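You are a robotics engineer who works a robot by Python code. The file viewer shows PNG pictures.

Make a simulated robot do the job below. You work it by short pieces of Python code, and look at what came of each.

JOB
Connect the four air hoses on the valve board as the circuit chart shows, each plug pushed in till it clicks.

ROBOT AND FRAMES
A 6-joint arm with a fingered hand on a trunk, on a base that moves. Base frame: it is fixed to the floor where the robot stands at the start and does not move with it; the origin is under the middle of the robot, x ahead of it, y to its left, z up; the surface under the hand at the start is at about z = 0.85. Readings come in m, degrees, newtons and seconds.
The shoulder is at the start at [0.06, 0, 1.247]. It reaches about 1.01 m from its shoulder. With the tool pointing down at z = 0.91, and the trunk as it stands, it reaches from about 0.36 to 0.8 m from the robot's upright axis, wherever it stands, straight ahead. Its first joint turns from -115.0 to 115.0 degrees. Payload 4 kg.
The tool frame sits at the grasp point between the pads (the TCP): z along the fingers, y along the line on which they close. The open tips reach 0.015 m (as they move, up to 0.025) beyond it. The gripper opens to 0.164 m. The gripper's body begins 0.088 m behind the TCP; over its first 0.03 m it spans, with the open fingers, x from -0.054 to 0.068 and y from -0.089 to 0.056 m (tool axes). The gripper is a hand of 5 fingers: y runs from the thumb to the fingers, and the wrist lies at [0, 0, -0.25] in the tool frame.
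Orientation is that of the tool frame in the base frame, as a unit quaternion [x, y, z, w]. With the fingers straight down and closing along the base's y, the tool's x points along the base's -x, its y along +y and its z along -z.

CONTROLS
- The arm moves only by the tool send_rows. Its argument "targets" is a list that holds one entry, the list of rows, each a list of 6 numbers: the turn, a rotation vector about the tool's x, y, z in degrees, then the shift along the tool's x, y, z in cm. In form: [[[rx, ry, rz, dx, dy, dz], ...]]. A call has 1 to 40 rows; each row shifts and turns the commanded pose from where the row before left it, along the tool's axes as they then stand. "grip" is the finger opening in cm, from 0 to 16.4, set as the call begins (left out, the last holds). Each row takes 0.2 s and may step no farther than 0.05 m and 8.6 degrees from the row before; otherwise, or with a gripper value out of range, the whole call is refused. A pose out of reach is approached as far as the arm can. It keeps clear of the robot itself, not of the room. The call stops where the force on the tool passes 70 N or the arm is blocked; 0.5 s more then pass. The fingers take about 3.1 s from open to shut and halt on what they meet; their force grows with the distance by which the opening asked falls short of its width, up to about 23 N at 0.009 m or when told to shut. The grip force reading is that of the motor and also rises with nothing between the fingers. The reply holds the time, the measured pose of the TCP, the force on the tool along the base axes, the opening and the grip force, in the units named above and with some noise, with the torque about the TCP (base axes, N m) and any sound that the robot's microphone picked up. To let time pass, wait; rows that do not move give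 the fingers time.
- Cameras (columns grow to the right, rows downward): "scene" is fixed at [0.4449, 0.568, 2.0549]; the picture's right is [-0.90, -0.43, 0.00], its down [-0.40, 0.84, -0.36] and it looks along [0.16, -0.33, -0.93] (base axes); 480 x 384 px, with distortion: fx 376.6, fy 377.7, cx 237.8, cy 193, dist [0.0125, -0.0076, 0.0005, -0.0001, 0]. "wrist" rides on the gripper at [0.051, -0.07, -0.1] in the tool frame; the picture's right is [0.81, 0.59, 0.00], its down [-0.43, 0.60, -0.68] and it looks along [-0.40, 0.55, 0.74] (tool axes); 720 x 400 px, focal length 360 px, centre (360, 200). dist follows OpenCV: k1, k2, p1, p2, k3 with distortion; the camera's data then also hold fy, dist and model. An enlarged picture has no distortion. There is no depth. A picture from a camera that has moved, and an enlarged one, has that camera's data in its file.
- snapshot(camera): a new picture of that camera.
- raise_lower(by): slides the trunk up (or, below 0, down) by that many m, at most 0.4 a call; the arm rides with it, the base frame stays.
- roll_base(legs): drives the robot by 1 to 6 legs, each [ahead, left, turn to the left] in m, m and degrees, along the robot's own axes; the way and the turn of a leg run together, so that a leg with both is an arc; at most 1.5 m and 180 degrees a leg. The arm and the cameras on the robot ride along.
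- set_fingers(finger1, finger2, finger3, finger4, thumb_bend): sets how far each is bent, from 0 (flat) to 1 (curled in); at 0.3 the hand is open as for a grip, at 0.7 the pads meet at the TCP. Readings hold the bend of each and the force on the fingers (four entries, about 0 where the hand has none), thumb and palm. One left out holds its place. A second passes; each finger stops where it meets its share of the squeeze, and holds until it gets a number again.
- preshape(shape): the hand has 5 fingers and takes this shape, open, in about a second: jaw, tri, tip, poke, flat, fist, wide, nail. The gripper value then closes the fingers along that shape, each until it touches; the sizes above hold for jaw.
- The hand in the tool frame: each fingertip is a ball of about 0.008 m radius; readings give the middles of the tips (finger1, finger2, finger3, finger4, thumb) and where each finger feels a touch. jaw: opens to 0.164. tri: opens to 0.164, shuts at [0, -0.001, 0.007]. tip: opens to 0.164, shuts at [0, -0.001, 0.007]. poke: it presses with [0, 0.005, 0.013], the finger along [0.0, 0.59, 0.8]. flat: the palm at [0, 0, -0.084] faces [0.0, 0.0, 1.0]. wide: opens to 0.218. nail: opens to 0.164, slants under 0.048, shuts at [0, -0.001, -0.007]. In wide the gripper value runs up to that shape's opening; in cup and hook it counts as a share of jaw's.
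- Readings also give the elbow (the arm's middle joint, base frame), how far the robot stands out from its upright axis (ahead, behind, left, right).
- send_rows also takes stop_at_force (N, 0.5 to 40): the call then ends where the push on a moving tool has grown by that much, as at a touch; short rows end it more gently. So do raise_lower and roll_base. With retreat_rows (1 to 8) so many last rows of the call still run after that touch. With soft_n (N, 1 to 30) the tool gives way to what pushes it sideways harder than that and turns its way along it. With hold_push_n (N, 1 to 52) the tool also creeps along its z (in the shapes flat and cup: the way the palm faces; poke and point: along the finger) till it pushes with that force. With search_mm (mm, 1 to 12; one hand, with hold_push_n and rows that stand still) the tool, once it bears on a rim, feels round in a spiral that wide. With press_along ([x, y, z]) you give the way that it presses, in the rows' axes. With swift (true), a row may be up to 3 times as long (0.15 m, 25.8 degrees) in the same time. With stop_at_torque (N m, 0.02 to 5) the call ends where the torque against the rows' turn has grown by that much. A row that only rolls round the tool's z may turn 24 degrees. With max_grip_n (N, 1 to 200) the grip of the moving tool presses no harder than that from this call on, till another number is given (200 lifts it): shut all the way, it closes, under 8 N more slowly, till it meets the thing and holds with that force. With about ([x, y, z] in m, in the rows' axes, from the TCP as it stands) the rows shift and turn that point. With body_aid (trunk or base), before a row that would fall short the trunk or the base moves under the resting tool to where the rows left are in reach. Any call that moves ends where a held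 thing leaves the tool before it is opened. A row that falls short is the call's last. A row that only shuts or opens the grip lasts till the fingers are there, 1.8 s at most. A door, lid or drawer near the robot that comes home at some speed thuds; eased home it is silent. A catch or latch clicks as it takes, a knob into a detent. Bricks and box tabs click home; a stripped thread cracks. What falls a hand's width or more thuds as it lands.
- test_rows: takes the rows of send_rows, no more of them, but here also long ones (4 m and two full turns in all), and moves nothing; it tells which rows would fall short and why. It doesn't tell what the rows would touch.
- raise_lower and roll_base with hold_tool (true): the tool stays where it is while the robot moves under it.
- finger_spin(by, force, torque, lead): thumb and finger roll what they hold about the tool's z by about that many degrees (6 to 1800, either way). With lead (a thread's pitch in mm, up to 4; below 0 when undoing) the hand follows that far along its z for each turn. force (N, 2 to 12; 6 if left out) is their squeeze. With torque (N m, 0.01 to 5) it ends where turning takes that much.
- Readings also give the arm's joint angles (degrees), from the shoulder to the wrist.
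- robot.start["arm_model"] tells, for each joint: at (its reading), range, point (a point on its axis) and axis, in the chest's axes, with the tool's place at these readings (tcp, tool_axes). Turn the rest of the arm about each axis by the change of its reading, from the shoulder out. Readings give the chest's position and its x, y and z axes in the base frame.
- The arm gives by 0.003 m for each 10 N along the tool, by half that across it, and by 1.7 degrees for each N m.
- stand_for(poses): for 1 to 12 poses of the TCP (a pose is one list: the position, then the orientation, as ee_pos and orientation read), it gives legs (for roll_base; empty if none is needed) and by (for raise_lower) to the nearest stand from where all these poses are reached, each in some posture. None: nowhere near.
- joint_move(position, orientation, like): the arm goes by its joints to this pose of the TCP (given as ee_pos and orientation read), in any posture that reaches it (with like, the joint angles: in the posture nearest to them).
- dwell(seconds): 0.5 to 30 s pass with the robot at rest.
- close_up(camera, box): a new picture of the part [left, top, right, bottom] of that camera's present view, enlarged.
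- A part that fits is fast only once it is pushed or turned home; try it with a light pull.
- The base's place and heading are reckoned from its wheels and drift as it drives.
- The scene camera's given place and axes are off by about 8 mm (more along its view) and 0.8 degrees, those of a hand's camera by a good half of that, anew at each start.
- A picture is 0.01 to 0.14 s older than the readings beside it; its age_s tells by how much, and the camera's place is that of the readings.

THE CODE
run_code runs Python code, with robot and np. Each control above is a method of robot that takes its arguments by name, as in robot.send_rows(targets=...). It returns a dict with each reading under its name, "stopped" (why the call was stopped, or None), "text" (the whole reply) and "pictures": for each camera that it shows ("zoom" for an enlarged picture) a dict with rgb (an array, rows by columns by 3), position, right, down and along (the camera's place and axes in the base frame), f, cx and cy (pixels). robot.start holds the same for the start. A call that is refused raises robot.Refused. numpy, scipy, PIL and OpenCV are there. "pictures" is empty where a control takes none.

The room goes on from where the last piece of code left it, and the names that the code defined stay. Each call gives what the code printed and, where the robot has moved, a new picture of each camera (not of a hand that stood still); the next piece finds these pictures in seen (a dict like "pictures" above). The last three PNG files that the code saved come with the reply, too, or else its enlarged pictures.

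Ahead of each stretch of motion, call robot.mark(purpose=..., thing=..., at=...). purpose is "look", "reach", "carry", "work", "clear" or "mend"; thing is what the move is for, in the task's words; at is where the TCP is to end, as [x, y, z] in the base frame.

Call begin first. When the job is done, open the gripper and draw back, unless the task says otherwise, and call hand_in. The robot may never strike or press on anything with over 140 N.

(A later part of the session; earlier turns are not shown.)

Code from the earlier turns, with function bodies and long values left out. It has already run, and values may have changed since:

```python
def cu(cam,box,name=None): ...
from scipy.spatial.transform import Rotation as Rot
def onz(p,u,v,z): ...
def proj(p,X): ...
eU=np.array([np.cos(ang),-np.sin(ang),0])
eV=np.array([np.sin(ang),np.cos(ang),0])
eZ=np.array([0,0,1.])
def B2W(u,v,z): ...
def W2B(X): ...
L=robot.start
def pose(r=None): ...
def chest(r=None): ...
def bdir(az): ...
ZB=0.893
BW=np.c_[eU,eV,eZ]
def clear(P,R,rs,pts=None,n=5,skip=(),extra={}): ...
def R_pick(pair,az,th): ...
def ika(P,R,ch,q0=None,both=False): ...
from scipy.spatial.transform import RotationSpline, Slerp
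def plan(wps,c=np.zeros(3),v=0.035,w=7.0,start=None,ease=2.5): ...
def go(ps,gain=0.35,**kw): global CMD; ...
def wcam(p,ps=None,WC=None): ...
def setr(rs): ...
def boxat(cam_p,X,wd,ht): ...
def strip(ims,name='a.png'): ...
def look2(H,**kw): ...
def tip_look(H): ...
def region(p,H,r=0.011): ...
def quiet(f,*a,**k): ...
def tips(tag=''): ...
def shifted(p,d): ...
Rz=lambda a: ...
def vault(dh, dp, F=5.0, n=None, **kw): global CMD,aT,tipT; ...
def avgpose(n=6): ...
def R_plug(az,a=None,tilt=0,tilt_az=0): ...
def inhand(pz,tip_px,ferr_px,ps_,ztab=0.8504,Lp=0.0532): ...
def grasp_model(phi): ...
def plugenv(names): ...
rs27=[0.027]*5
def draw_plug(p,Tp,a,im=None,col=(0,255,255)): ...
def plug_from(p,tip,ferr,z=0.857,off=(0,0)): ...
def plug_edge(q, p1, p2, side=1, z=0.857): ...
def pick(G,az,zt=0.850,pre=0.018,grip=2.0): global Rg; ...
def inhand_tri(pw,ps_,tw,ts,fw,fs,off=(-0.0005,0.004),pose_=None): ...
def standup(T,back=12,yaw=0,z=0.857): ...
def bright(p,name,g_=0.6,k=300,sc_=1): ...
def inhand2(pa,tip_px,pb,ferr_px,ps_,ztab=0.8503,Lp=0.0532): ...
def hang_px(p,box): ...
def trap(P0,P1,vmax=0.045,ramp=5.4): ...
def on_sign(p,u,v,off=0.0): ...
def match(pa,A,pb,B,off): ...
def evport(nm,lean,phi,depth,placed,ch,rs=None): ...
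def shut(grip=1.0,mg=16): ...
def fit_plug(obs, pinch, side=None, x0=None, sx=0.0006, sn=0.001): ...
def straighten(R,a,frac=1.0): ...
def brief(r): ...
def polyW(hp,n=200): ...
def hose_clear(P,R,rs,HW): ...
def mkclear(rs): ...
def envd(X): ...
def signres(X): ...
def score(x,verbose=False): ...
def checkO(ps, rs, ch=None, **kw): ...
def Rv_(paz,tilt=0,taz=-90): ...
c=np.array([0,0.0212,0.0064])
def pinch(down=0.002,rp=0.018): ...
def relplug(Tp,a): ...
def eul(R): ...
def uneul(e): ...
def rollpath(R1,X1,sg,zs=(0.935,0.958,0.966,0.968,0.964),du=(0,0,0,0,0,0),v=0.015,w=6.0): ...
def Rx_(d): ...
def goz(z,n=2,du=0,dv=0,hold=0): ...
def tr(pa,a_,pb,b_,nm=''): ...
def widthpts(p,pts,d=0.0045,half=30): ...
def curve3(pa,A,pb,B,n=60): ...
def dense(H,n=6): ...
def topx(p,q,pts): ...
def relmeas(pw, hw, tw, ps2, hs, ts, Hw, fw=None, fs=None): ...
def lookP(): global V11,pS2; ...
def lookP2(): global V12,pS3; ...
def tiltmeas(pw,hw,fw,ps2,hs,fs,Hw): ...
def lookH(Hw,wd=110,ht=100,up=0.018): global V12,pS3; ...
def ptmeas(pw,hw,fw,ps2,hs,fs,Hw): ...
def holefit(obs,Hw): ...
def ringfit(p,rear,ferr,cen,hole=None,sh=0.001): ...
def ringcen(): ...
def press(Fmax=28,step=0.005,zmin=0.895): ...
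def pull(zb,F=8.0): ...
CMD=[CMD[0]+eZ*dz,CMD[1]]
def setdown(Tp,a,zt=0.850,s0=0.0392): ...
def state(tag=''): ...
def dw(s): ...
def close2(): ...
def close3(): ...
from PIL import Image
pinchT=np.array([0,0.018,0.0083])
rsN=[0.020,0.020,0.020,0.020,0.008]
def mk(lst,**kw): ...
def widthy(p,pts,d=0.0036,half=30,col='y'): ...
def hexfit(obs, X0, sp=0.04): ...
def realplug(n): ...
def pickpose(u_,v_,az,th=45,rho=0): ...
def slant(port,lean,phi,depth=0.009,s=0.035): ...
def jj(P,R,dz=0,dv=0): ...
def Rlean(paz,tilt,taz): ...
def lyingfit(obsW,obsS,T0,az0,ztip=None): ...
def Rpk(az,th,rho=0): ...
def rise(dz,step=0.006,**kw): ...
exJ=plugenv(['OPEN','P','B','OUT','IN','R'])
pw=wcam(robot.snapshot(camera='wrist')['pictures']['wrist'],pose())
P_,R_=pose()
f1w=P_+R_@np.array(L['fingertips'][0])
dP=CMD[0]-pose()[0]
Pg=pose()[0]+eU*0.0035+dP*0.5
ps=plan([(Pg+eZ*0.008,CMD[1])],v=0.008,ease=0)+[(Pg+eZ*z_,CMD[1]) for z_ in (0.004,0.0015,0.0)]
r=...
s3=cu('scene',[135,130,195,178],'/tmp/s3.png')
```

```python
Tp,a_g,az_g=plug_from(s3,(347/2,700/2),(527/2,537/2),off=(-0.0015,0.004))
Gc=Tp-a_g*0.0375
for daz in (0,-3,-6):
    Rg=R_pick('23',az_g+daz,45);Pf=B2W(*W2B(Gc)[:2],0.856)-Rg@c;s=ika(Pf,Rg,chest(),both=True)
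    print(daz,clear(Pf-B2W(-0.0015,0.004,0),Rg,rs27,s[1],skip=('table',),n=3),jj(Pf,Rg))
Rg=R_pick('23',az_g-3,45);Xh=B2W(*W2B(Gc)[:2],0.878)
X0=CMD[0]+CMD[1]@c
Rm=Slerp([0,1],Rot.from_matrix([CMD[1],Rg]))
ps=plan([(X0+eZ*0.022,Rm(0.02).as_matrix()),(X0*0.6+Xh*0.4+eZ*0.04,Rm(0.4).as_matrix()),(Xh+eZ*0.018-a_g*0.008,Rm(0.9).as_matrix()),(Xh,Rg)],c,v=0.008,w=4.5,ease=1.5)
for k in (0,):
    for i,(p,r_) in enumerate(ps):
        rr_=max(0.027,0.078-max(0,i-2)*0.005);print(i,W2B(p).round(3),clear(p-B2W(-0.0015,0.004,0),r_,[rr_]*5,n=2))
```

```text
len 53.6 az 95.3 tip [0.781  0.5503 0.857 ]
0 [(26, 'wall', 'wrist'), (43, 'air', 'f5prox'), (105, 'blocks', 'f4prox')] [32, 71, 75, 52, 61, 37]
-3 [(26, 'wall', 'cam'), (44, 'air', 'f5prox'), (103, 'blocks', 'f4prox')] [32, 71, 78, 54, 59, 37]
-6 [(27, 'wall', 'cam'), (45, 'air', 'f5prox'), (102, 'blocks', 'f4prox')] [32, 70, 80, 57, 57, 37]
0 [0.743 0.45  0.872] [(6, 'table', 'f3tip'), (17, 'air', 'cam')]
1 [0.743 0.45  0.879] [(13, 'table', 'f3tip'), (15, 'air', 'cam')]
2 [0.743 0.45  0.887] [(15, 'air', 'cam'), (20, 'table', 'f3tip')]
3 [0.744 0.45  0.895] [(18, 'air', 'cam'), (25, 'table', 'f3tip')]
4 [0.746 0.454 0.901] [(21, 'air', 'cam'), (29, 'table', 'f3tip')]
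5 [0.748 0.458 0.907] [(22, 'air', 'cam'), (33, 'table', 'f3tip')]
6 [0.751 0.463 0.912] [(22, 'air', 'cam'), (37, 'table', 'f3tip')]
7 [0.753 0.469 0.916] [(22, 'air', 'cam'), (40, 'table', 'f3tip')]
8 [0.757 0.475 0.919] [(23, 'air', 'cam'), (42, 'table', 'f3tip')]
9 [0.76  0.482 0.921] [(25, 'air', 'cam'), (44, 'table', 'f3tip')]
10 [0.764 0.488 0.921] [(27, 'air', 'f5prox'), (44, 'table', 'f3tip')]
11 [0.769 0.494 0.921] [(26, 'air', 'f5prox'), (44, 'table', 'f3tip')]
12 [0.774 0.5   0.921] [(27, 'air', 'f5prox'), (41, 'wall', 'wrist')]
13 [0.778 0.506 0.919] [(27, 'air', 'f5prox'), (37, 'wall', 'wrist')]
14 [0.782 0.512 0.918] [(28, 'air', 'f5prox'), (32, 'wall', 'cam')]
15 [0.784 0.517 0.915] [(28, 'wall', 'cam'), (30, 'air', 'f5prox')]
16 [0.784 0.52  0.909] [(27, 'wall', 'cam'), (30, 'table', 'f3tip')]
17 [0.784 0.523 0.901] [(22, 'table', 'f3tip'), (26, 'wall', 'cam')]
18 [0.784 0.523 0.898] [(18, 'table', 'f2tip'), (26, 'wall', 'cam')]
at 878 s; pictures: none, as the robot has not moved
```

```python
robot.mark(purpose='reach',thing='blue hose, first plug',at=[float(x) for x in B2W(*W2B(Gc)[:2],0.856)-Rg@c])
ps2=[(CMD[0]+eZ*0.008,CMD[1])]+[(p+eZ*max(0,0.008-0.001*i)-eV*min(0.004,0.001*i)*(i<12),r_) for i,(p,r_) in enumerate(ps)]
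r=go(ps2,grip=3.8,max_grip_n=16);state();tips()
zG=wcam(cu('wrist',[290,110,470,290],'/tmp/zG.png'),pose())
```

```text
t 882.0 stopped None B [0.7834 0.5232 0.8979] F [-0.3, 1.4, 0.6] T [0.0, 0.0, 0.02] q [32.0, 67.2, 0.0, 80.4, 53.8, 59.1, 37.7]
  bend [0.61, 0.61, 0.61, 0.61, 0.61] ff [0.1, 0.0, 0.0, 0.0, 0.1, 0.1] gap 0.0363 gf 0.1 {}
  meas-cmd mm [-0.6 -0.2  0.4] deg [0.21 0.27 0.23]
 t 882.0 r [26.9 27.  26.2 26.2 26.2] az [ 36. -37.] sep 31.4 [0.1, 0.0, 0.0, 0.0, 0.1] gf 0.1 z 0.8979 Fz 0.6
  r [26.9 27.  26.2 26.2 26.2] az [ 106.   36.  -37. -109.  178.] z [6.7 5.7 5.4 6.7 7.5]
    pair [0.7995 0.5125 0.8782] [0.7681 0.5116 0.8793] sep 31.4
at 882 s; pictures: scene, wrist, zG.png
```

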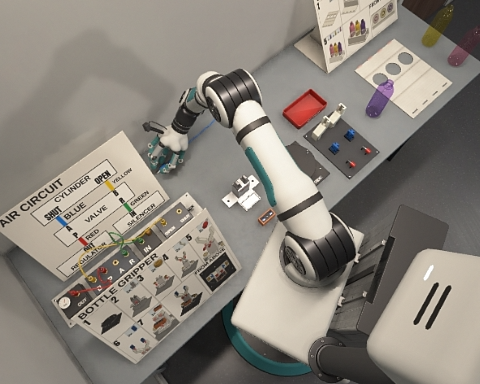

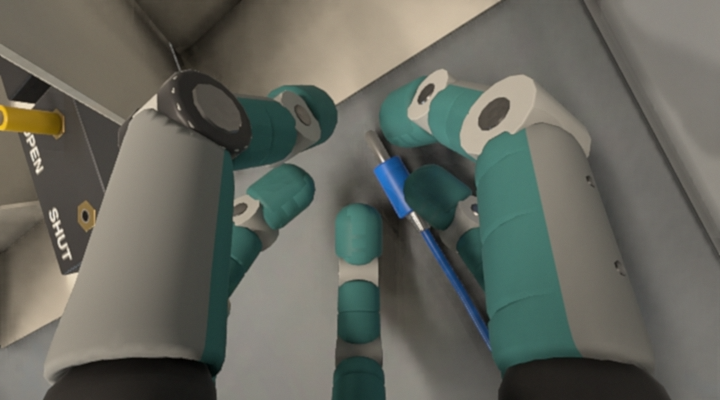

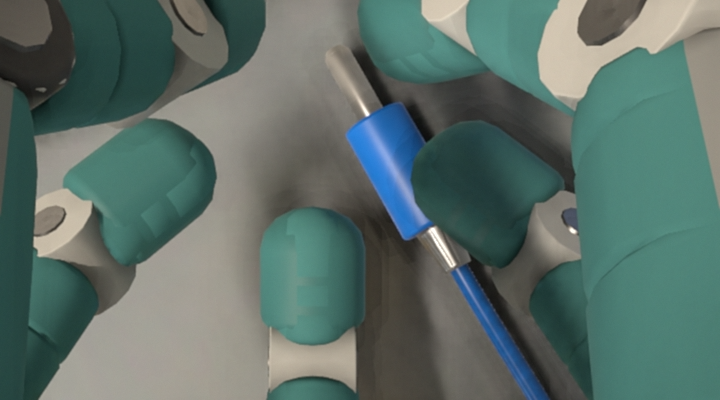

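```python
Tp,a_g,az_g=plug_from(zG,(334,48),(458,266));relplug(Tp,a_g)
CMD_R=CMD[1]
# square up by the remaining angle on the way down
Rg=R_pick('23',az_g-1.5,45);Gc=Tp-a_g*0.0378
wp=plan([(B2W(*W2B(Gc)[:2],0.8625),Rg)],c,v=0.0025,ease=0)
wp2=plan([(B2W(*W2B(Gc)[:2],0.854),Rg)],c,v=0.0012,ease=0,start=wp[-1])
print(clear(wp2[-1][0]-B2W(-0.0015,0.004,0),Rg,rs27,skip=('table',),n=2))
r=go(wp+wp2,stop_at_force=3.0,max_grip_n=16);tips();relplug(Tp,a_g)
zG=wcam(cu('wrist',[290,110,470,290],'/tmp/zG.png'),pose())
```

```text
len 54.0 az 96.7 tip [0.7801 0.5515 0.857 ]
  f2 [0.8    0.5125 0.878 ] s 41.1 lat -15.2
  f3 [0.7686 0.5117 0.879 ] s 38.2 lat 16.1
[(26, 'wall', 'cam'), (43, 'air', 'f5prox')]
t 885.2 stopped stopped in row 14: the force on the tool changed by as much as was asked; the commanded pose now lies on the row's line, as far along as the tool got B [0.7852 0.5251 0.8792] F [0.1, 0.6, 2.4] T [-0.03, 0.05, 0.01] q [31.6, 70.7, 0.0, 76.5, 52.1, 60.0, 37.0]
  bend [0.61, 0.61, 0.61, 0.61, 0.61] ff [0.0, 1.2, 1.4, 0.1, 0.0, 0.2] gap 0.0364 gf 0.2 {'touch': [None, [0.0148, 0.0295, 0.0118], [-0.0153, 0.029, 0.0123], None, None]}
  meas-cmd mm [1.6 0.7 0.1] deg [-0.15 -0.1  -0.16]
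  r [26.9 26.  26.4 26.2 26.2] az [ 106.   37.  -37. -109.  178.] z [6.7 6.9 7.3 6.7 7.5]
    pair [0.8015 0.5165 0.8596] [0.7702 0.5139 0.8591] sep 31.4
    touch 1 [-0.5 -2.7 -9.5] tool [-0.7  8.6  4.9]
    touch 2 [ 0.8 -2.  -9.1] tool [0.6 7.9 5. ]
  f2 [0.7999 0.5159 0.8595] s 37.6 lat -15.5
  f3 [0.7686 0.5132 0.8591] s 36.7 lat 15.9
at 885 s; pictures: scene, wrist, zG.png
```

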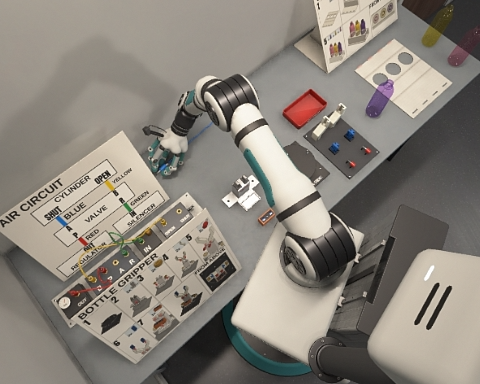

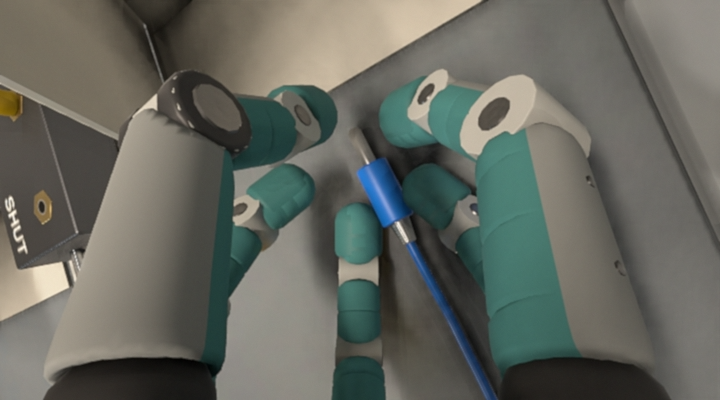

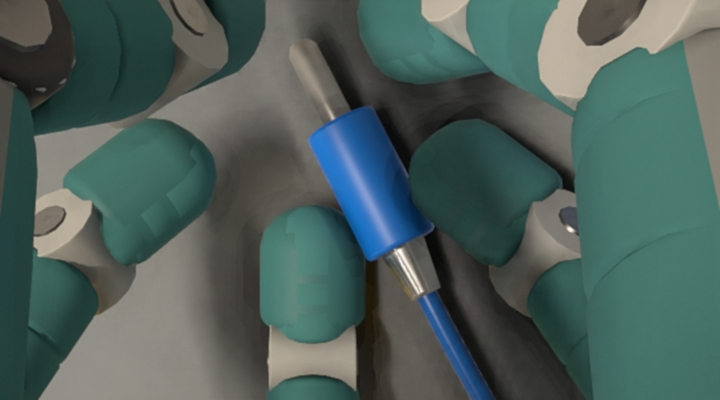

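```python
close2();close3();print(L['touch'])
if min(L['finger forces'][1:3])>=3.3:
    robot.mark(purpose='carry',thing='blue hose, first plug: to SHUT for the regrip',at=[float(x) for x in B2W(0.615,0.565,0.93)])
    r=quiet(go,[(CMD[0]+eZ*z_,CMD[1]) for z_ in (0.001,0.0025,0.0045,0.0065,0.008,0.008,0.008)],gain=0);state('lift');print(L['touch'])
    if min(L['finger forces'][1:3])>=4.5:
        setr([None]*4+[0.007]);state()
pzA=cu('wrist',[315,100,435,167],'/tmp/zA.png');pzB=cu('wrist',[335,190,455,257],'/tmp/zB.png')
```

```text
2.8 t 886.8 r [22.  22.6 22.6 21.7 21.6] az [ 38. -39.] sep 28.1 [0.0, 2.3, 2.2, 0.0, 0.0] gf 0.1 z 0.8756 Fz 2.7
dwell t 888.3 r [22.  22.5 21.8 21.7 21.6] az [ 36. -37.] sep 26.3 [0.1, 3.1, 3.2, 0.0, 0.0] gf 0.1 z 0.8754 Fz 1.8
2.4 t 889.8 r [20.3 21.3 21.3 20.5 18.7] az [ 36. -37.] sep 25.4 [0.0, 2.8, 2.5, 0.1, 0.1] gf 0.0 z 0.8751 Fz 3.7
dwell t 890.8 r [20.3 21.3 21.3 20.5 20.6] az [ 36. -37.] sep 25.4 [0.1, 4.1, 4.5, 0.0, 0.0] gf 0.1 z 0.8773 Fz 3.9
[None, [0.0082, 0.0192, 0.0089], [-0.0089, 0.0191, 0.0084], None, None]
lift t 892.7 r [20.3 19.9 20.8 20.5 20.6] az [ 36. -39.] sep 24.9 [0.0, 5.3, 5.4, 0.1, 0.1] gf 0.1 z 0.8817 Fz -0.5
[None, [0.0064, 0.0167, 0.0069], [-0.0061, 0.0168, 0.0079], None, None]
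t 893.7 stopped None B [0.7839 0.524  0.8816] F [-0.2, 0.4, -0.4] T [-0.02, -0.04, -0.02] q [31.6, 70.1, 0.0, 77.1, 52.1, 60.1, 37.0]
  bend [0.64, 0.64, 0.64, 0.64, 0.7] ff [0.0, 5.7, 5.5, 0.0, 0.0, 0.0] gap 0.0041 gf 5.2 {'touch': [None, [0.0067, 0.0165, 0.0064], [-0.0072, 0.0167, 0.0071], None, None]}
  r [20.3 19.9 20.7 20.5  8.4] az [ 109.   36.  -39. -109. -173.] z [6.3 5.9 6.9 6.5 5.7]
 t 893.7 r [20.3 19.9 20.7 20.5  8.4] az [ 36. -39.] sep 24.8 [0.0, 5.7, 5.5, 0.0, 0.0] gf 5.2 z 0.8816 Fz -0.4
at 894 s; pictures: scene, wrist, zA.png, zB.png
```

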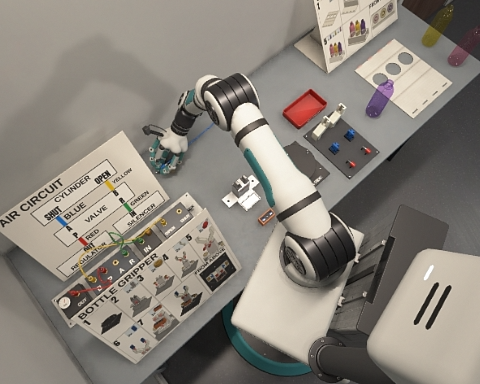

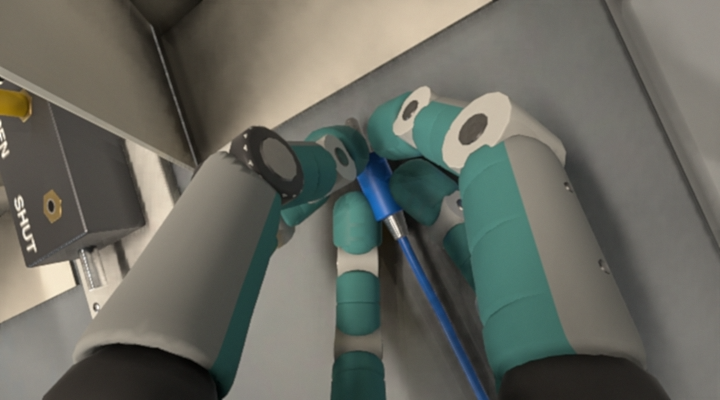

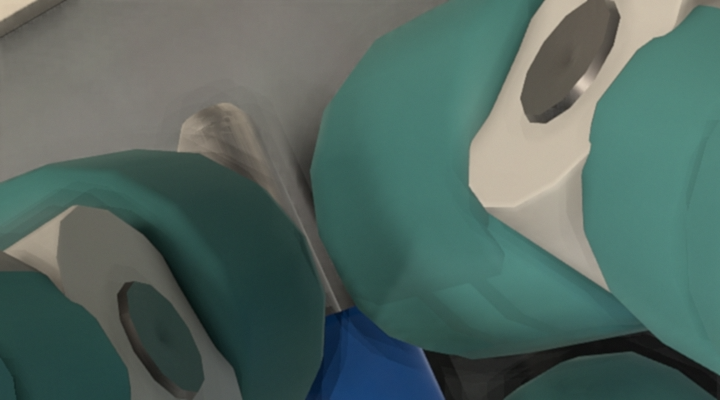

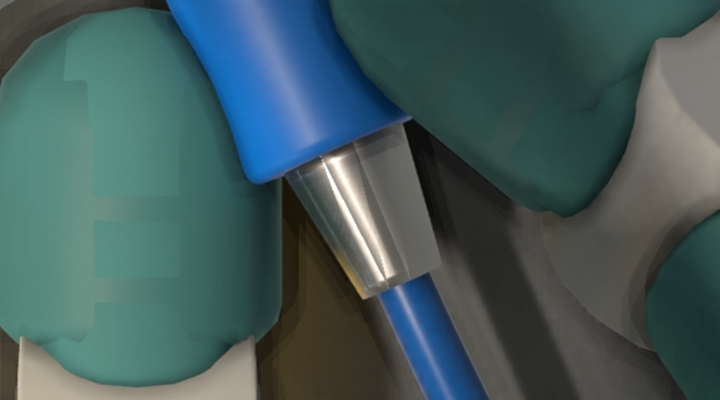

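```python
tipT,aT=fit_plug([(pzA,0.0,(208,123)),(pzB,0.0435,(334,152)),(pzB,0.0532,(402,283))],pinchT,side=-0.006)
HS=B2W(0.6088,0.5805,ZB)
Rend=R_plug(113);e1=eul(Rend);e0=eul(CMD[1]);print(e0,e1)
Xh=HS+eZ*0.018-Rend@(tipT-pinchT)
def ee(f,fa_):
    d=(e1[2]-e0[2])%360-360
    return uneul((e0[0]+(e1[0]-e0[0])*fa_,e0[1]+(e1[1]-e0[1])*f,e0[2]+d*f))
wps=[(B2W(0.782,0.51,0.89),ee(0.0,0)),(B2W(0.765,0.495,0.93),ee(0.12,0)),(B2W(0.73,0.49,0.955),ee(0.35,0.2)),(B2W(0.685,0.51,0.968),ee(0.6,0.5)),(B2W(0.64,0.55,0.97),ee(0.82,0.8)),(Xh,Rend)]
ps=plan(wps,pinchT,v=0.014,w=6.5);checkO([(p+B2W(-0.002,0.004,0),r_) for p,r_ in ps],rsN,extra=exJ)
```

```text
tip [ 0.5 -8.9 32.6] a [ 0.0277 -0.7156  0.6979] phi 45.7 res [-0.1  0.4  1.9 -0.2 -1.5 -0.3 -0.9 -1.3  0.3] s 36.2
[ 95.2036 135.     -90.    ] [109.8204 134.2627  87.7797]
34 rows; qmin [  28.   49.   77.   47.   56. -162.] qmax [ 36.  70. 110.  52.  62.  37.] maxstep [1. 2. 2. 1. 1. 7.] end [  28.   51.  110.   51.   56. -162.] 
    [(13, 'table', 'f2tip', 0), (25, 'wall', 'cam', 0), (28, 'blocks', 'f5tip', 33), (41, 'air', 'f5prox', 3), (48, 'module', 'cam', 32)]
at 894 s; pictures: none, as the robot has not moved
```

```python
r=go(ps);state()
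pzA=cu('wrist',[315,100,435,167],'/tmp/zA.png');pzB=cu('wrist',[335,190,455,257],'/tmp/zB.png')
s3=cu('scene',[168,196,198,220],'/tmp/s3.png');Image.fromarray(s3['rgb']).resize((960,768),Image.LANCZOS).save('/tmp/s3.png')
```

```text
t 900.9 stopped None B [0.6156 0.5675 0.9367] F [0.3, -0.1, 0.0] T [0.0, -0.07, 0.02] q [28.1, 51.8, 0.0, 109.6, 51.3, 55.7, -162.2]
  bend [0.64, 0.64, 0.64, 0.64, 0.7] ff [0.0, 5.3, 5.3, 0.1, 0.0, 0.0] gap 0.0041 gf 5.4 {'touch': [None, [0.0071, 0.017, 0.0064], [-0.0067, 0.0174, 0.007], None, None]}
  meas-cmd mm [ 0.9  3.1 -3.4] deg [ 0.04 -0.24 -0.02]
 t 900.9 r [20.3 19.9 20.7 20.5  8.4] az [ 36. -39.] sep 24.8 [0.0, 5.3, 5.3, 0.1, 0.0] gf 5.4 z 0.9367 Fz 0.0
at 901 s; pictures: scene, wrist, zA.png, zB.png, s3.png
```

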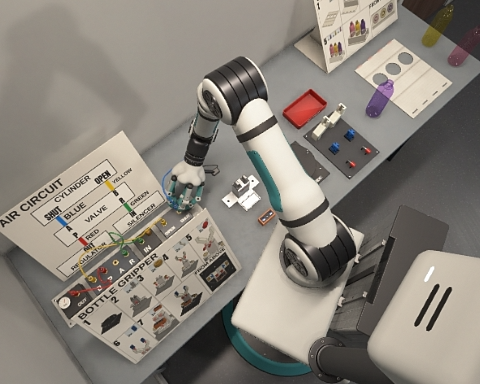

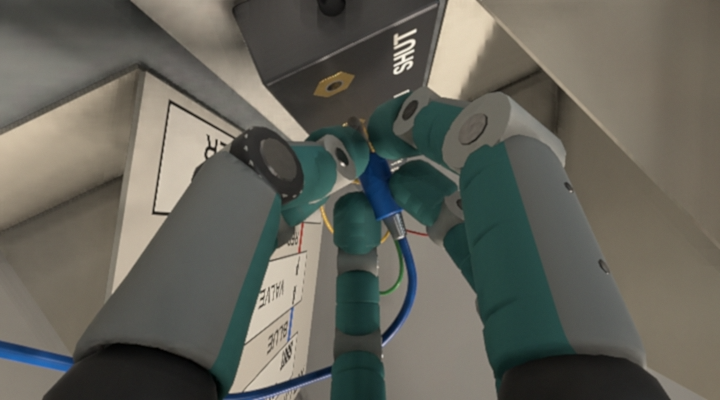

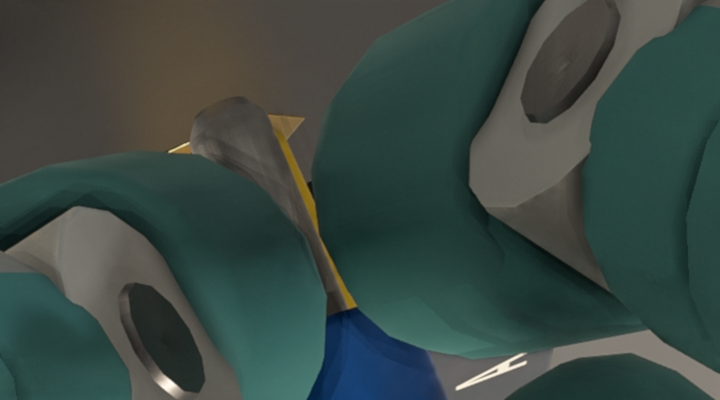

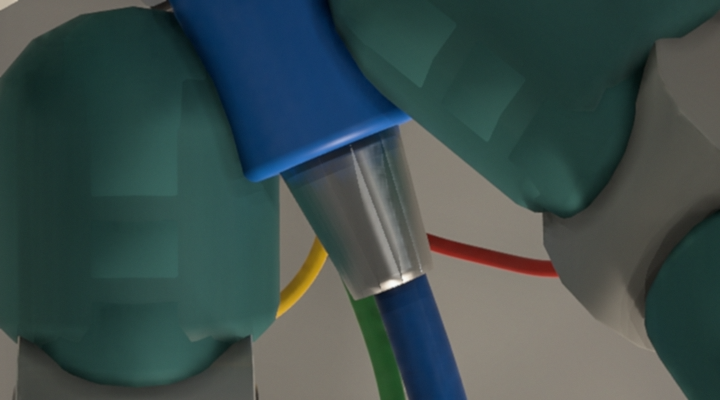

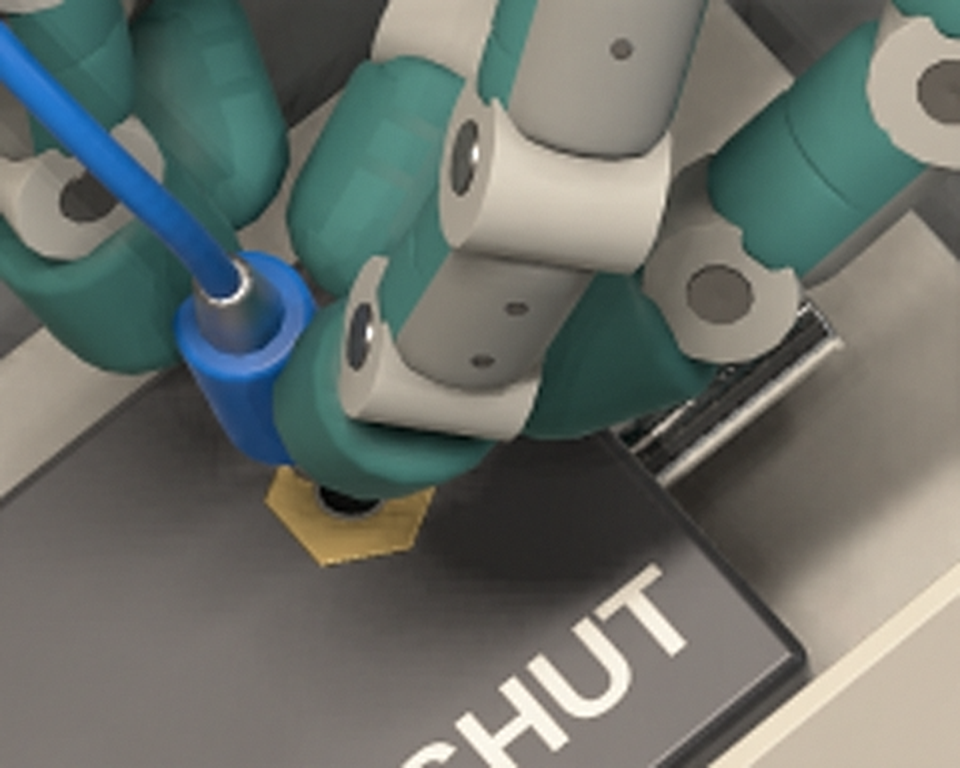

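```python
tipT,aT=fit_plug([(pzA,0.0,(222,118)),(pzB,0.0435,(328,151)),(pzB,0.0532,(392,285))],pinchT,side=-0.006)
zH=wcam(cu('wrist',[290,58,380,108],'/tmp/zH.png'),pose())
P_,R_=pose();Tw=P_+R_@tipT;aw=R_@aT;print('tip',W2B(Tw),'axis',aw@BW)
```

```text
tip [ 1.3 -8.4 33.3] a [ 0.0558 -0.7028  0.7092] phi 44.7 res [-0.2  0.1  2.1  0.2 -1.5 -0.4 -1.2 -1.1 -0.1] s 36.3
tip [0.6087 0.5841 0.9074] axis [-0.0281  0.0062 -0.9996]
at 901 s; pictures: zH.png
```

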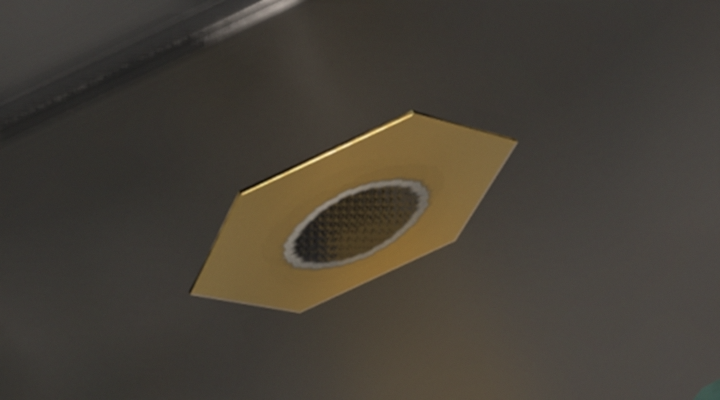

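```python
Hf=hexfit([(zH,0,None,(357,224)),(zH,0,0,(190,294)),(zH,0,-60,(241,193)),(zH,0,-120,(413,112)),(zH,0,180,(518,141)),(zH,0,120,(456,241)),(zH,0,60,(300,313))],HS)
print('wrist tip-hole',(Tw-Hf)@BW*1000)
Hs_=onz(s3,352/2,485/2,ZB);h_=(Tw-Hf)[2]
for s_,px in ((0.0532,(223,281)),(0.0435,(246,315))): print('scene tip-hole via',s_,(onz(s3,px[0]/2,px[1]/2,ZB+h_+s_)+aw*s_-Hs_)@BW*1000)
```

```text
hole [0.6098 0.5777 0.8933] rot 0.64 rms 1.82
wrist tip-hole [-1.049   6.4637 14.1323]
scene tip-hole via 0.0532 [-0.9554  3.4383 14.1544]
scene tip-hole via 0.0435 [-1.2588  2.8802 14.1504]
at 901 s; pictures: none, as the robot has not moved
```

```python
Rn=straighten(CMD[1],aT)
Tc=CMD[0]+CMD[1]@tipT
ps=plan([(Tc+B2W(0.001,-0.003,-0.0105),Rn)],tipT,v=0.004,w=2)
r=go(ps,stop_at_force=2.5,gain=0);state()
zH=wcam(cu('wrist',[305,90,395,140],'/tmp/zH.png'),pose())
s3=cu('scene',[168,198,198,222],'/tmp/s3.png');Image.fromarray(s3['rgb']).resize((960,768),Image.LANCZOS).save('/tmp/s3.png')
```

```text
t 902.2 stopped None B [0.6157 0.5627 0.9263] F [0.1, 0.7, -0.4] T [0.02, -0.02, 0.0] q [28.6, 52.7, 0.0, 109.8, 52.3, 53.8, -164.8]
  bend [0.64, 0.64, 0.64, 0.64, 0.7] ff [0.1, 5.3, 5.4, 0.0, 0.1, 0.0] gap 0.0041 gf 5.3 {'touch': [None, [0.007, 0.0168, 0.0067], [-0.0075, 0.0172, 0.007], None, None]}
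  meas-cmd mm [ 0.6  0.1 -2.4] deg [-0.22  0.16 -0.01]
 t 902.2 r [20.3 19.9 20.7 20.5  8.4] az [ 36. -39.] sep 24.8 [0.1, 5.3, 5.4, 0.0, 0.1] gf 5.3 z 0.9263 Fz -0.4
at 902 s; pictures: scene, wrist, zH.png, s3.png
```

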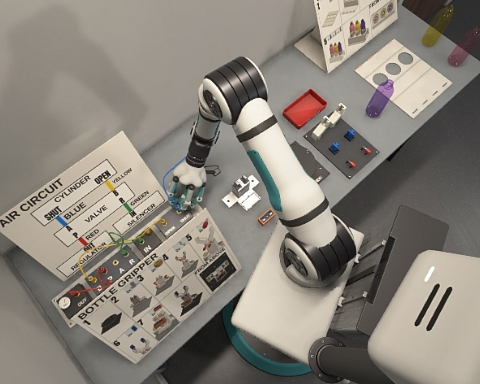

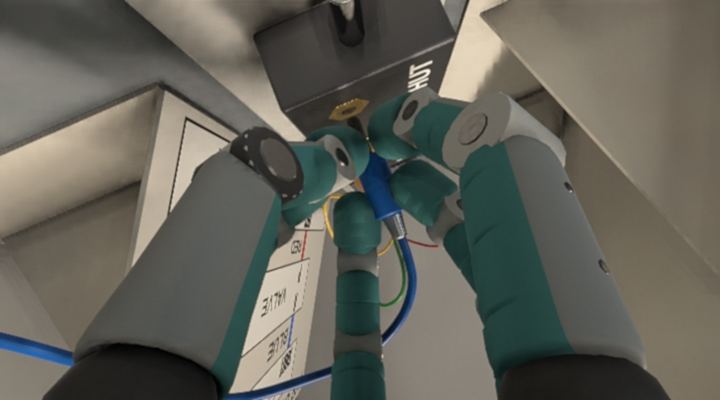

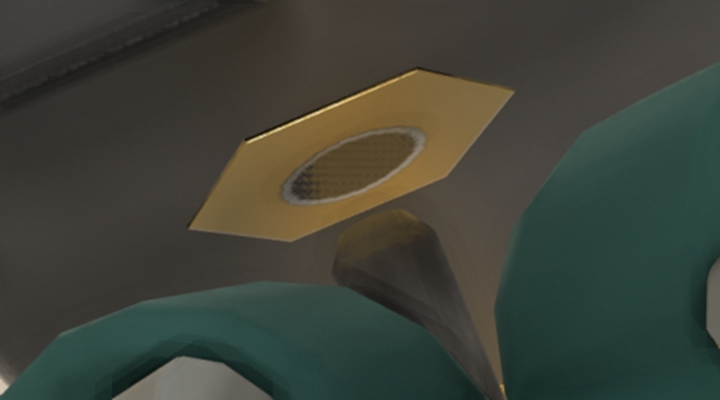

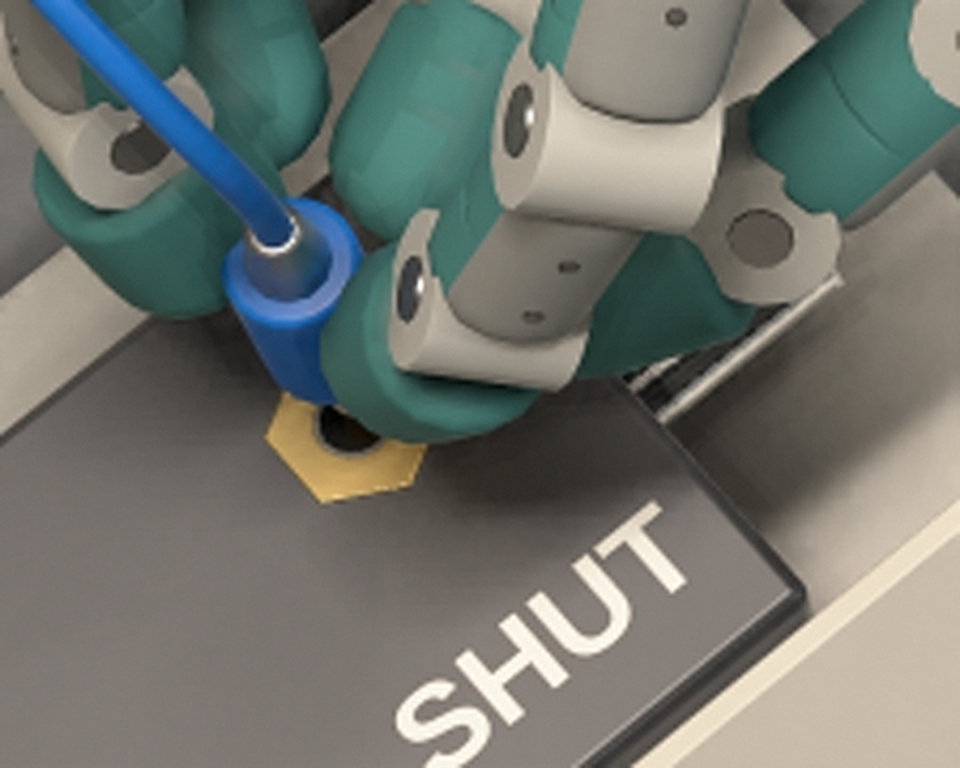

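```python
P_,R_=pose();Tw=P_+R_@tipT;aw=R_@aT
Hf=hexfit([(zH,0,None,(353,166)),(zH,0,0,(188,229)),(zH,0,-60,(246,141)),(zH,0,-120,(418,69)),(zH,0,180,(515,91)),(zH,0,120,(446,176)),(zH,0,60,(291,241))],HS)
print('wrist tip-hole',(Tw-Hf)@BW*1000,aw@BW,proj(zH,Tw))
Hs_=onz(s3,352/2,421/2,ZB);h_=(Tw-Hf)[2]
for s_,px in ((0.0532,(274,229)),(0.0435,(293,263))): print('scene tip-hole via',s_,(onz(s3,px[0]/2,px[1]/2,ZB+h_+s_)+aw*s_-Hs_)@BW*1000)
```

```text
hole [0.6092 0.5769 0.8931] rot 0.14 rms 1.64
wrist tip-hole [0.3873 2.1071 3.6335] [-0.0027 -0.0039 -1.    ] [374.4279 238.4389]
scene tip-hole via 0.0532 [ 0.0825 -1.1578  3.6341]
scene tip-hole via 0.0435 [-0.2745 -1.3404  3.634 ]
at 902 s; pictures: none, as the robot has not moved
```

```python
z0=pose()[0][2]-0.0040
d0=B2W(-0.0004,0.0012,0)
ps=[(CMD[0]+d0-eZ*z_,CMD[1]) for z_ in np.r_[0.001,np.arange(0.002,0.0091,0.001)]]
r=go(ps,stop_at_force=2.4,gain=0);state();dep=z0-pose()[0][2];print('depth',dep*1000)
zH=wcam(cu('wrist',[305,90,395,140],'/tmp/zH.png'),pose());pzB=cu('wrist',[335,190,455,257],'/tmp/zB.png')
```

```text
t 904.4 stopped None B [0.6144 0.5645 0.9184] F [0.7, 0.4, -0.3] T [-0.02, 0.0, 0.03] q [28.4, 53.8, 0.0, 109.5, 53.0, 53.4, -165.6]
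  bend [0.64, 0.64, 0.64, 0.64, 0.7] ff [0.1, 5.1, 5.9, 0.0, 0.1, 0.1] gap 0.0041 gf 5.7 {'touch': [None, [0.0076, 0.0166, 0.0067], [-0.0069, 0.016, 0.0075], None, None]}
  meas-cmd mm [-0.3  0.7 -1.3] deg [-0.22  0.16 -0.01]
 t 904.4 r [20.3 19.9 20.7 20.5  8.4] az [ 36. -39.] sep 24.8 [0.1, 5.1, 5.9, 0.0, 0.1] gf 5.7 z 0.9184 Fz -0.3
depth 3.9000000000000146
at 904 s; pictures: scene, wrist, zH.png, zB.png
```

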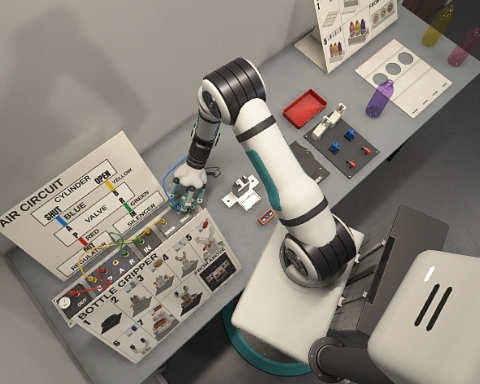

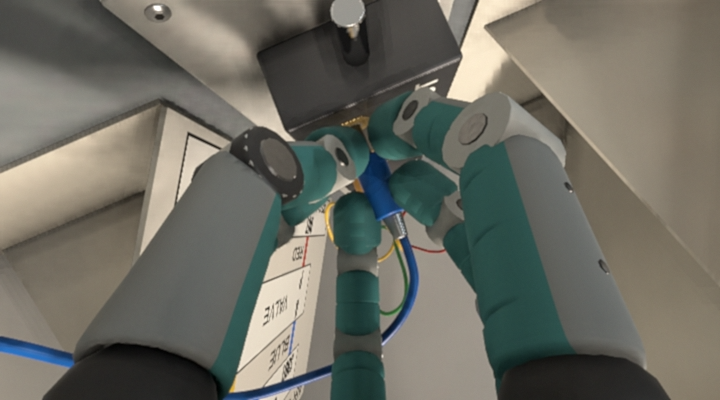

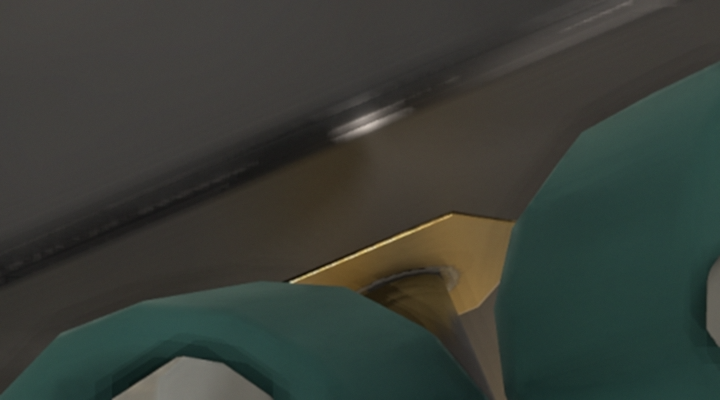

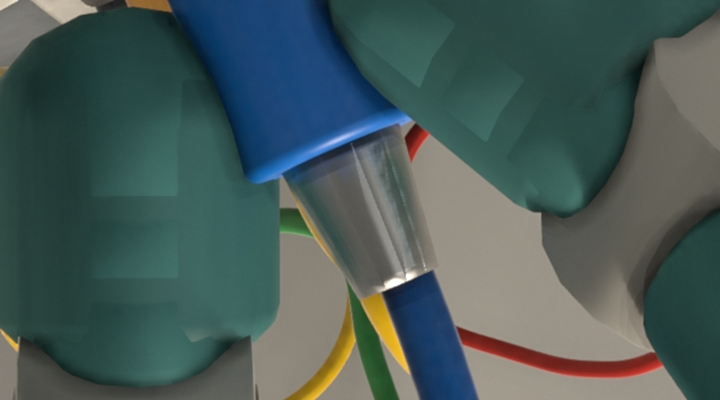

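```python
ps=[(CMD[0]-eZ*z_,CMD[1]) for z_ in (0.0015,0.003,0.0042,0.0054,0.0064,0.007)]
r=go(ps,stop_at_force=6,gain=0);state();print('depth',(z0-pose()[0][2])*1000)
pzB=cu('wrist',[335,190,455,257],'/tmp/zB.png')
Xp=CMD[0]+CMD[1]@pinchT
Ru=Rv_(90)
Rm=Slerp([0,1],Rot.from_matrix([CMD[1],Ru]))(0.15).as_matrix()
ps=plan([(Xp-eZ*0.0004,Rm),(Xp+eZ*0.000,Ru)],pinchT,v=0.01,w=3)
checkO([(p+B2W(-0.002,0.004,0),r_) for p,r_ in ps],rsN,extra=exJ)
s2=cu('scene',[150,110,250,230],'/tmp/s2.png');Image.fromarray(s2['rgb']).resize((960,768),Image.LANCZOS).save('/tmp/s2.png')
```

```text
t 905.8 stopped None B [0.6159 0.5637 0.9115] F [0.1, 0.1, 1.9] T [0.04, 0.01, -0.02] q [28.5, 54.8, 0.0, 108.8, 53.1, 53.3, -165.9]
  bend [0.64, 0.64, 0.64, 0.64, 0.7] ff [0.0, 5.5, 5.6, 0.1, 0.1, 0.1] gap 0.0041 gf 5.1 {'touch': [None, [0.0058, 0.017, 0.0068], [-0.0069, 0.017, 0.0068], None, None]}
  meas-cmd mm [ 1.1 -0.1 -1.2] deg [-0.05  0.   -0.1 ]
 t 905.8 r [20.3 20.6 20.3 20.5  8.4] az [ 35. -42.] sep 25.4 [0.0, 5.5, 5.6, 0.1, 0.1] gf 5.1 z 0.9115 Fz 1.9
depth 10.800000000000033
19 rows; qmin [   5.   38.  109.   -0.   18. -166.] qmax [ 28.  55. 124.  54.  53. -73.] maxstep [ 2.  2.  2.  9.  3. 11.] end [  5.  38. 124.  -0.  18. -73.] 
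    [(1, 'blocks', 'f5tip', 0), (32, 'air', 'f4prox', 0), (33, 'module', 'cam', 1), (40, 'plugOPEN', 'f2mid', 17), (44, 'table', 'f5tip', 0)]
at 906 s; pictures: scene, wrist, zB.png, s2.png
```

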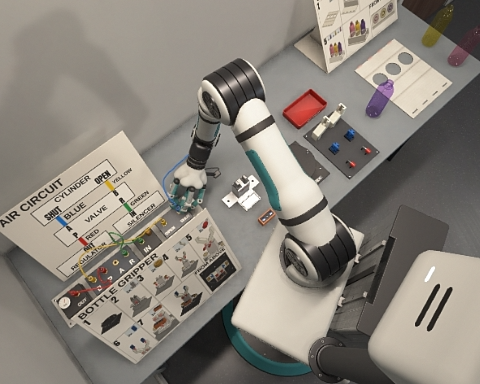

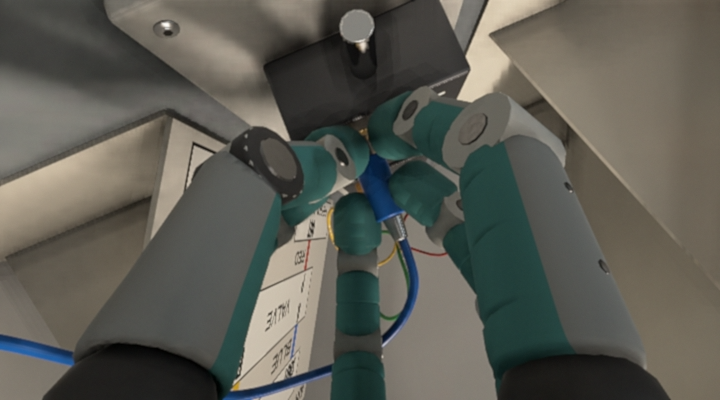

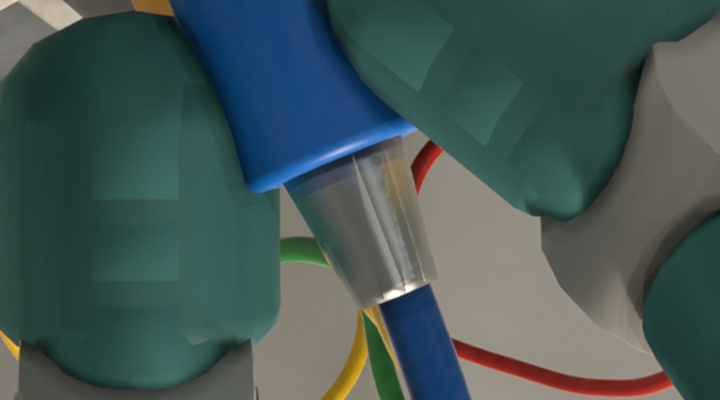

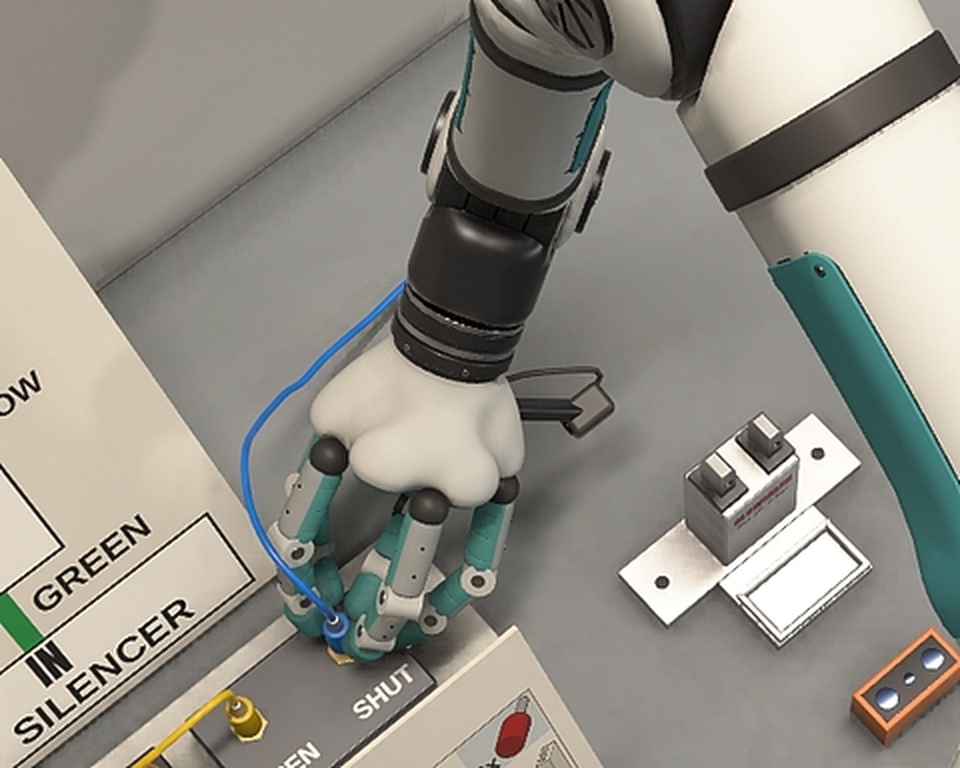

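```python
Ru=Rv_(52)
Sl=Slerp([0,1],Rot.from_matrix([CMD[1],Ru]))
ps=plan([(Xp-eZ*0.0003,Sl(0.15).as_matrix()),(Xp-eZ*0.0003,Ru)],pinchT,v=0.01,w=3.5)
q_=checkO([(p+B2W(-0.002,0.004,0),r_) for p,r_ in ps],rsN,extra=exJ)
robot.mark(purpose='work',thing='blue plug: swing the hand upright for the firm grasp',at=[float(x) for x in ps[-1][0]])
r=go(ps,gain=0);state()
zA=wcam(cu('wrist',[290,110,470,290],'/tmp/zA.png'),pose())
s2=cu('scene',[150,110,250,230],'/tmp/s2.png');Image.fromarray(s2['rgb']).resize((960,768),Image.LANCZOS).save('/tmp/s2.png')
```

```text
24 rows; qmin [   4.   37.  109.   -0.   15. -166.] qmax [ 28.  55. 127.  62.  53. -34.] maxstep [ 1.  1.  2.  9.  2. 13.] end [  4.  37. 125.  -0.  17. -34.] 
    [(0, 'blocks', 'f5tip', 0), (24, 'plugOPEN', 'f2mid', 23), (25, 'module', 'cam', 3), (31, 'bsign', 'cam', 23), (32, 'air', 'f4prox', 0)]
t 910.9 stopped None B [0.5969 0.567  0.9259] F [-0.2, -1.7, 1.3] T [-0.04, 0.01, 0.02] q [5.0, 37.6, 0.0, 125.2, -0.3, 17.0, -34.8]
  bend [0.64, 0.66, 0.64, 0.64, 0.7] ff [0.0, 4.5, 4.4, 0.1, 0.0, 0.0] gap 0.0041 gf 4.7 {'touch': [None, [0.0059, 0.0187, 0.0044], [-0.0051, 0.0185, 0.007], None, None]}
  meas-cmd mm [ 0.4  0.1 -1.6] deg [-0.03 -0.23  0.11]
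 t 910.9 r [20.3 18.  20.6 20.5  8.4] az [ 36. -36.] sep 23.1 [0.0, 4.5, 4.4, 0.1, 0.0] gf 4.7 z 0.9259 Fz 1.3
at 911 s; pictures: scene, wrist, zA.png, s2.png
```

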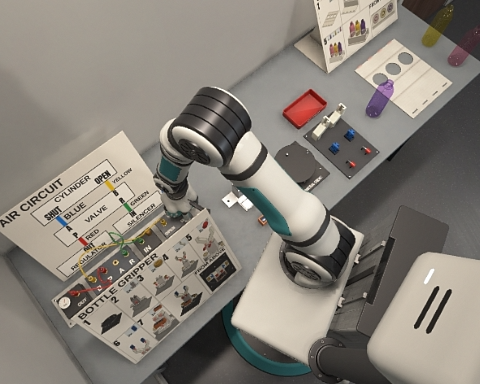

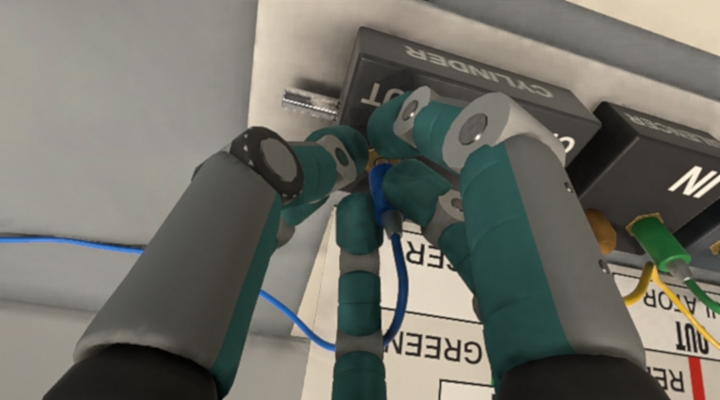

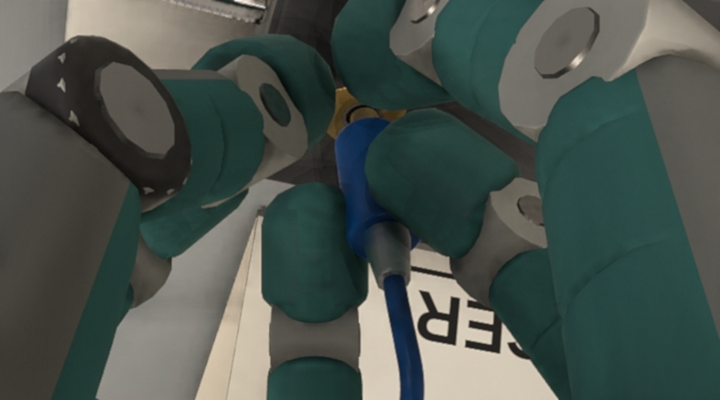

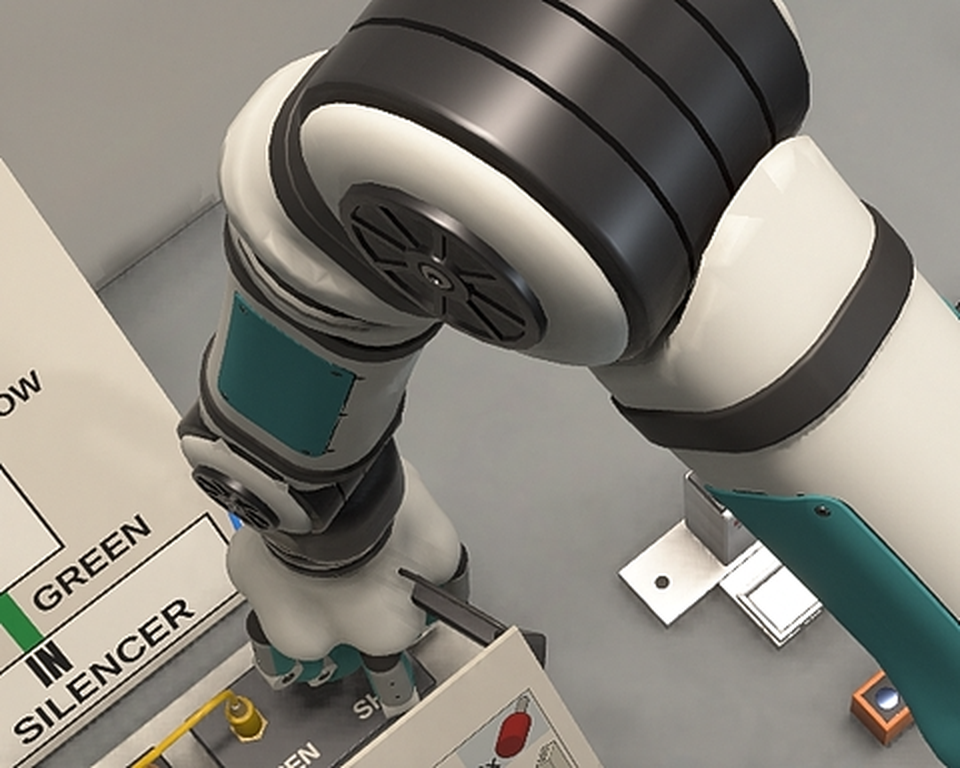

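```python
robot.mark(purpose='reach',thing='blue plug standing in SHUT: firm ring grasp',at=[float(x) for x in HS+eZ*0.035])
r=quiet(go,[(CMD[0],CMD[1])]*3,gain=0,grip=3.2);state();
dP=CMD[0]-pose()[0]
Xc=CMD[0]+CMD[1]@np.array([0.0003,0.0192,0]);Xc[2]=0.9282+0.0012
ps=plan([(Xc,CMD[1])],np.array([-0.0008,0.0018,0]),v=0.005,w=3)
r=go(ps,stop_at_force=3,gain=0);state()
zA=wcam(cu('wrist',[270,90,470,290],'/tmp/zA.png'),pose())
```

```text
t 912.1 r [24.5 25.1 24.1 23.8 24.7] az [ 37. -37.] sep 29.5 [0.0, 0.3, 0.3, 0.1, 0.0] gf 0.1 z 0.926 Fz 0.1
t 913.8 stopped None B [0.6067 0.5819 0.928 ] F [0.5, 0.5, 0.3] T [0.02, -0.05, 0.0] q [3.4, 38.2, 0.0, 122.8, -0.2, 18.7, -33.4]
  bend [0.62, 0.62, 0.62, 0.62, 0.62] ff [0.0, 0.0, 0.0, 0.0, 0.1, 0.1] gap 0.0323 gf 0.0 {}
  meas-cmd mm [ 0.3  0.6 -1.4] deg [-0.03 -0.23  0.11]
 t 913.8 r [24.5 24.4 25.4 23.8 24.7] az [ 34. -39.] sep 29.6 [0.0, 0.0, 0.0, 0.0, 0.1] gf 0.0 z 0.928 Fz 0.3
at 914 s; pictures: scene, wrist, zA.png
```

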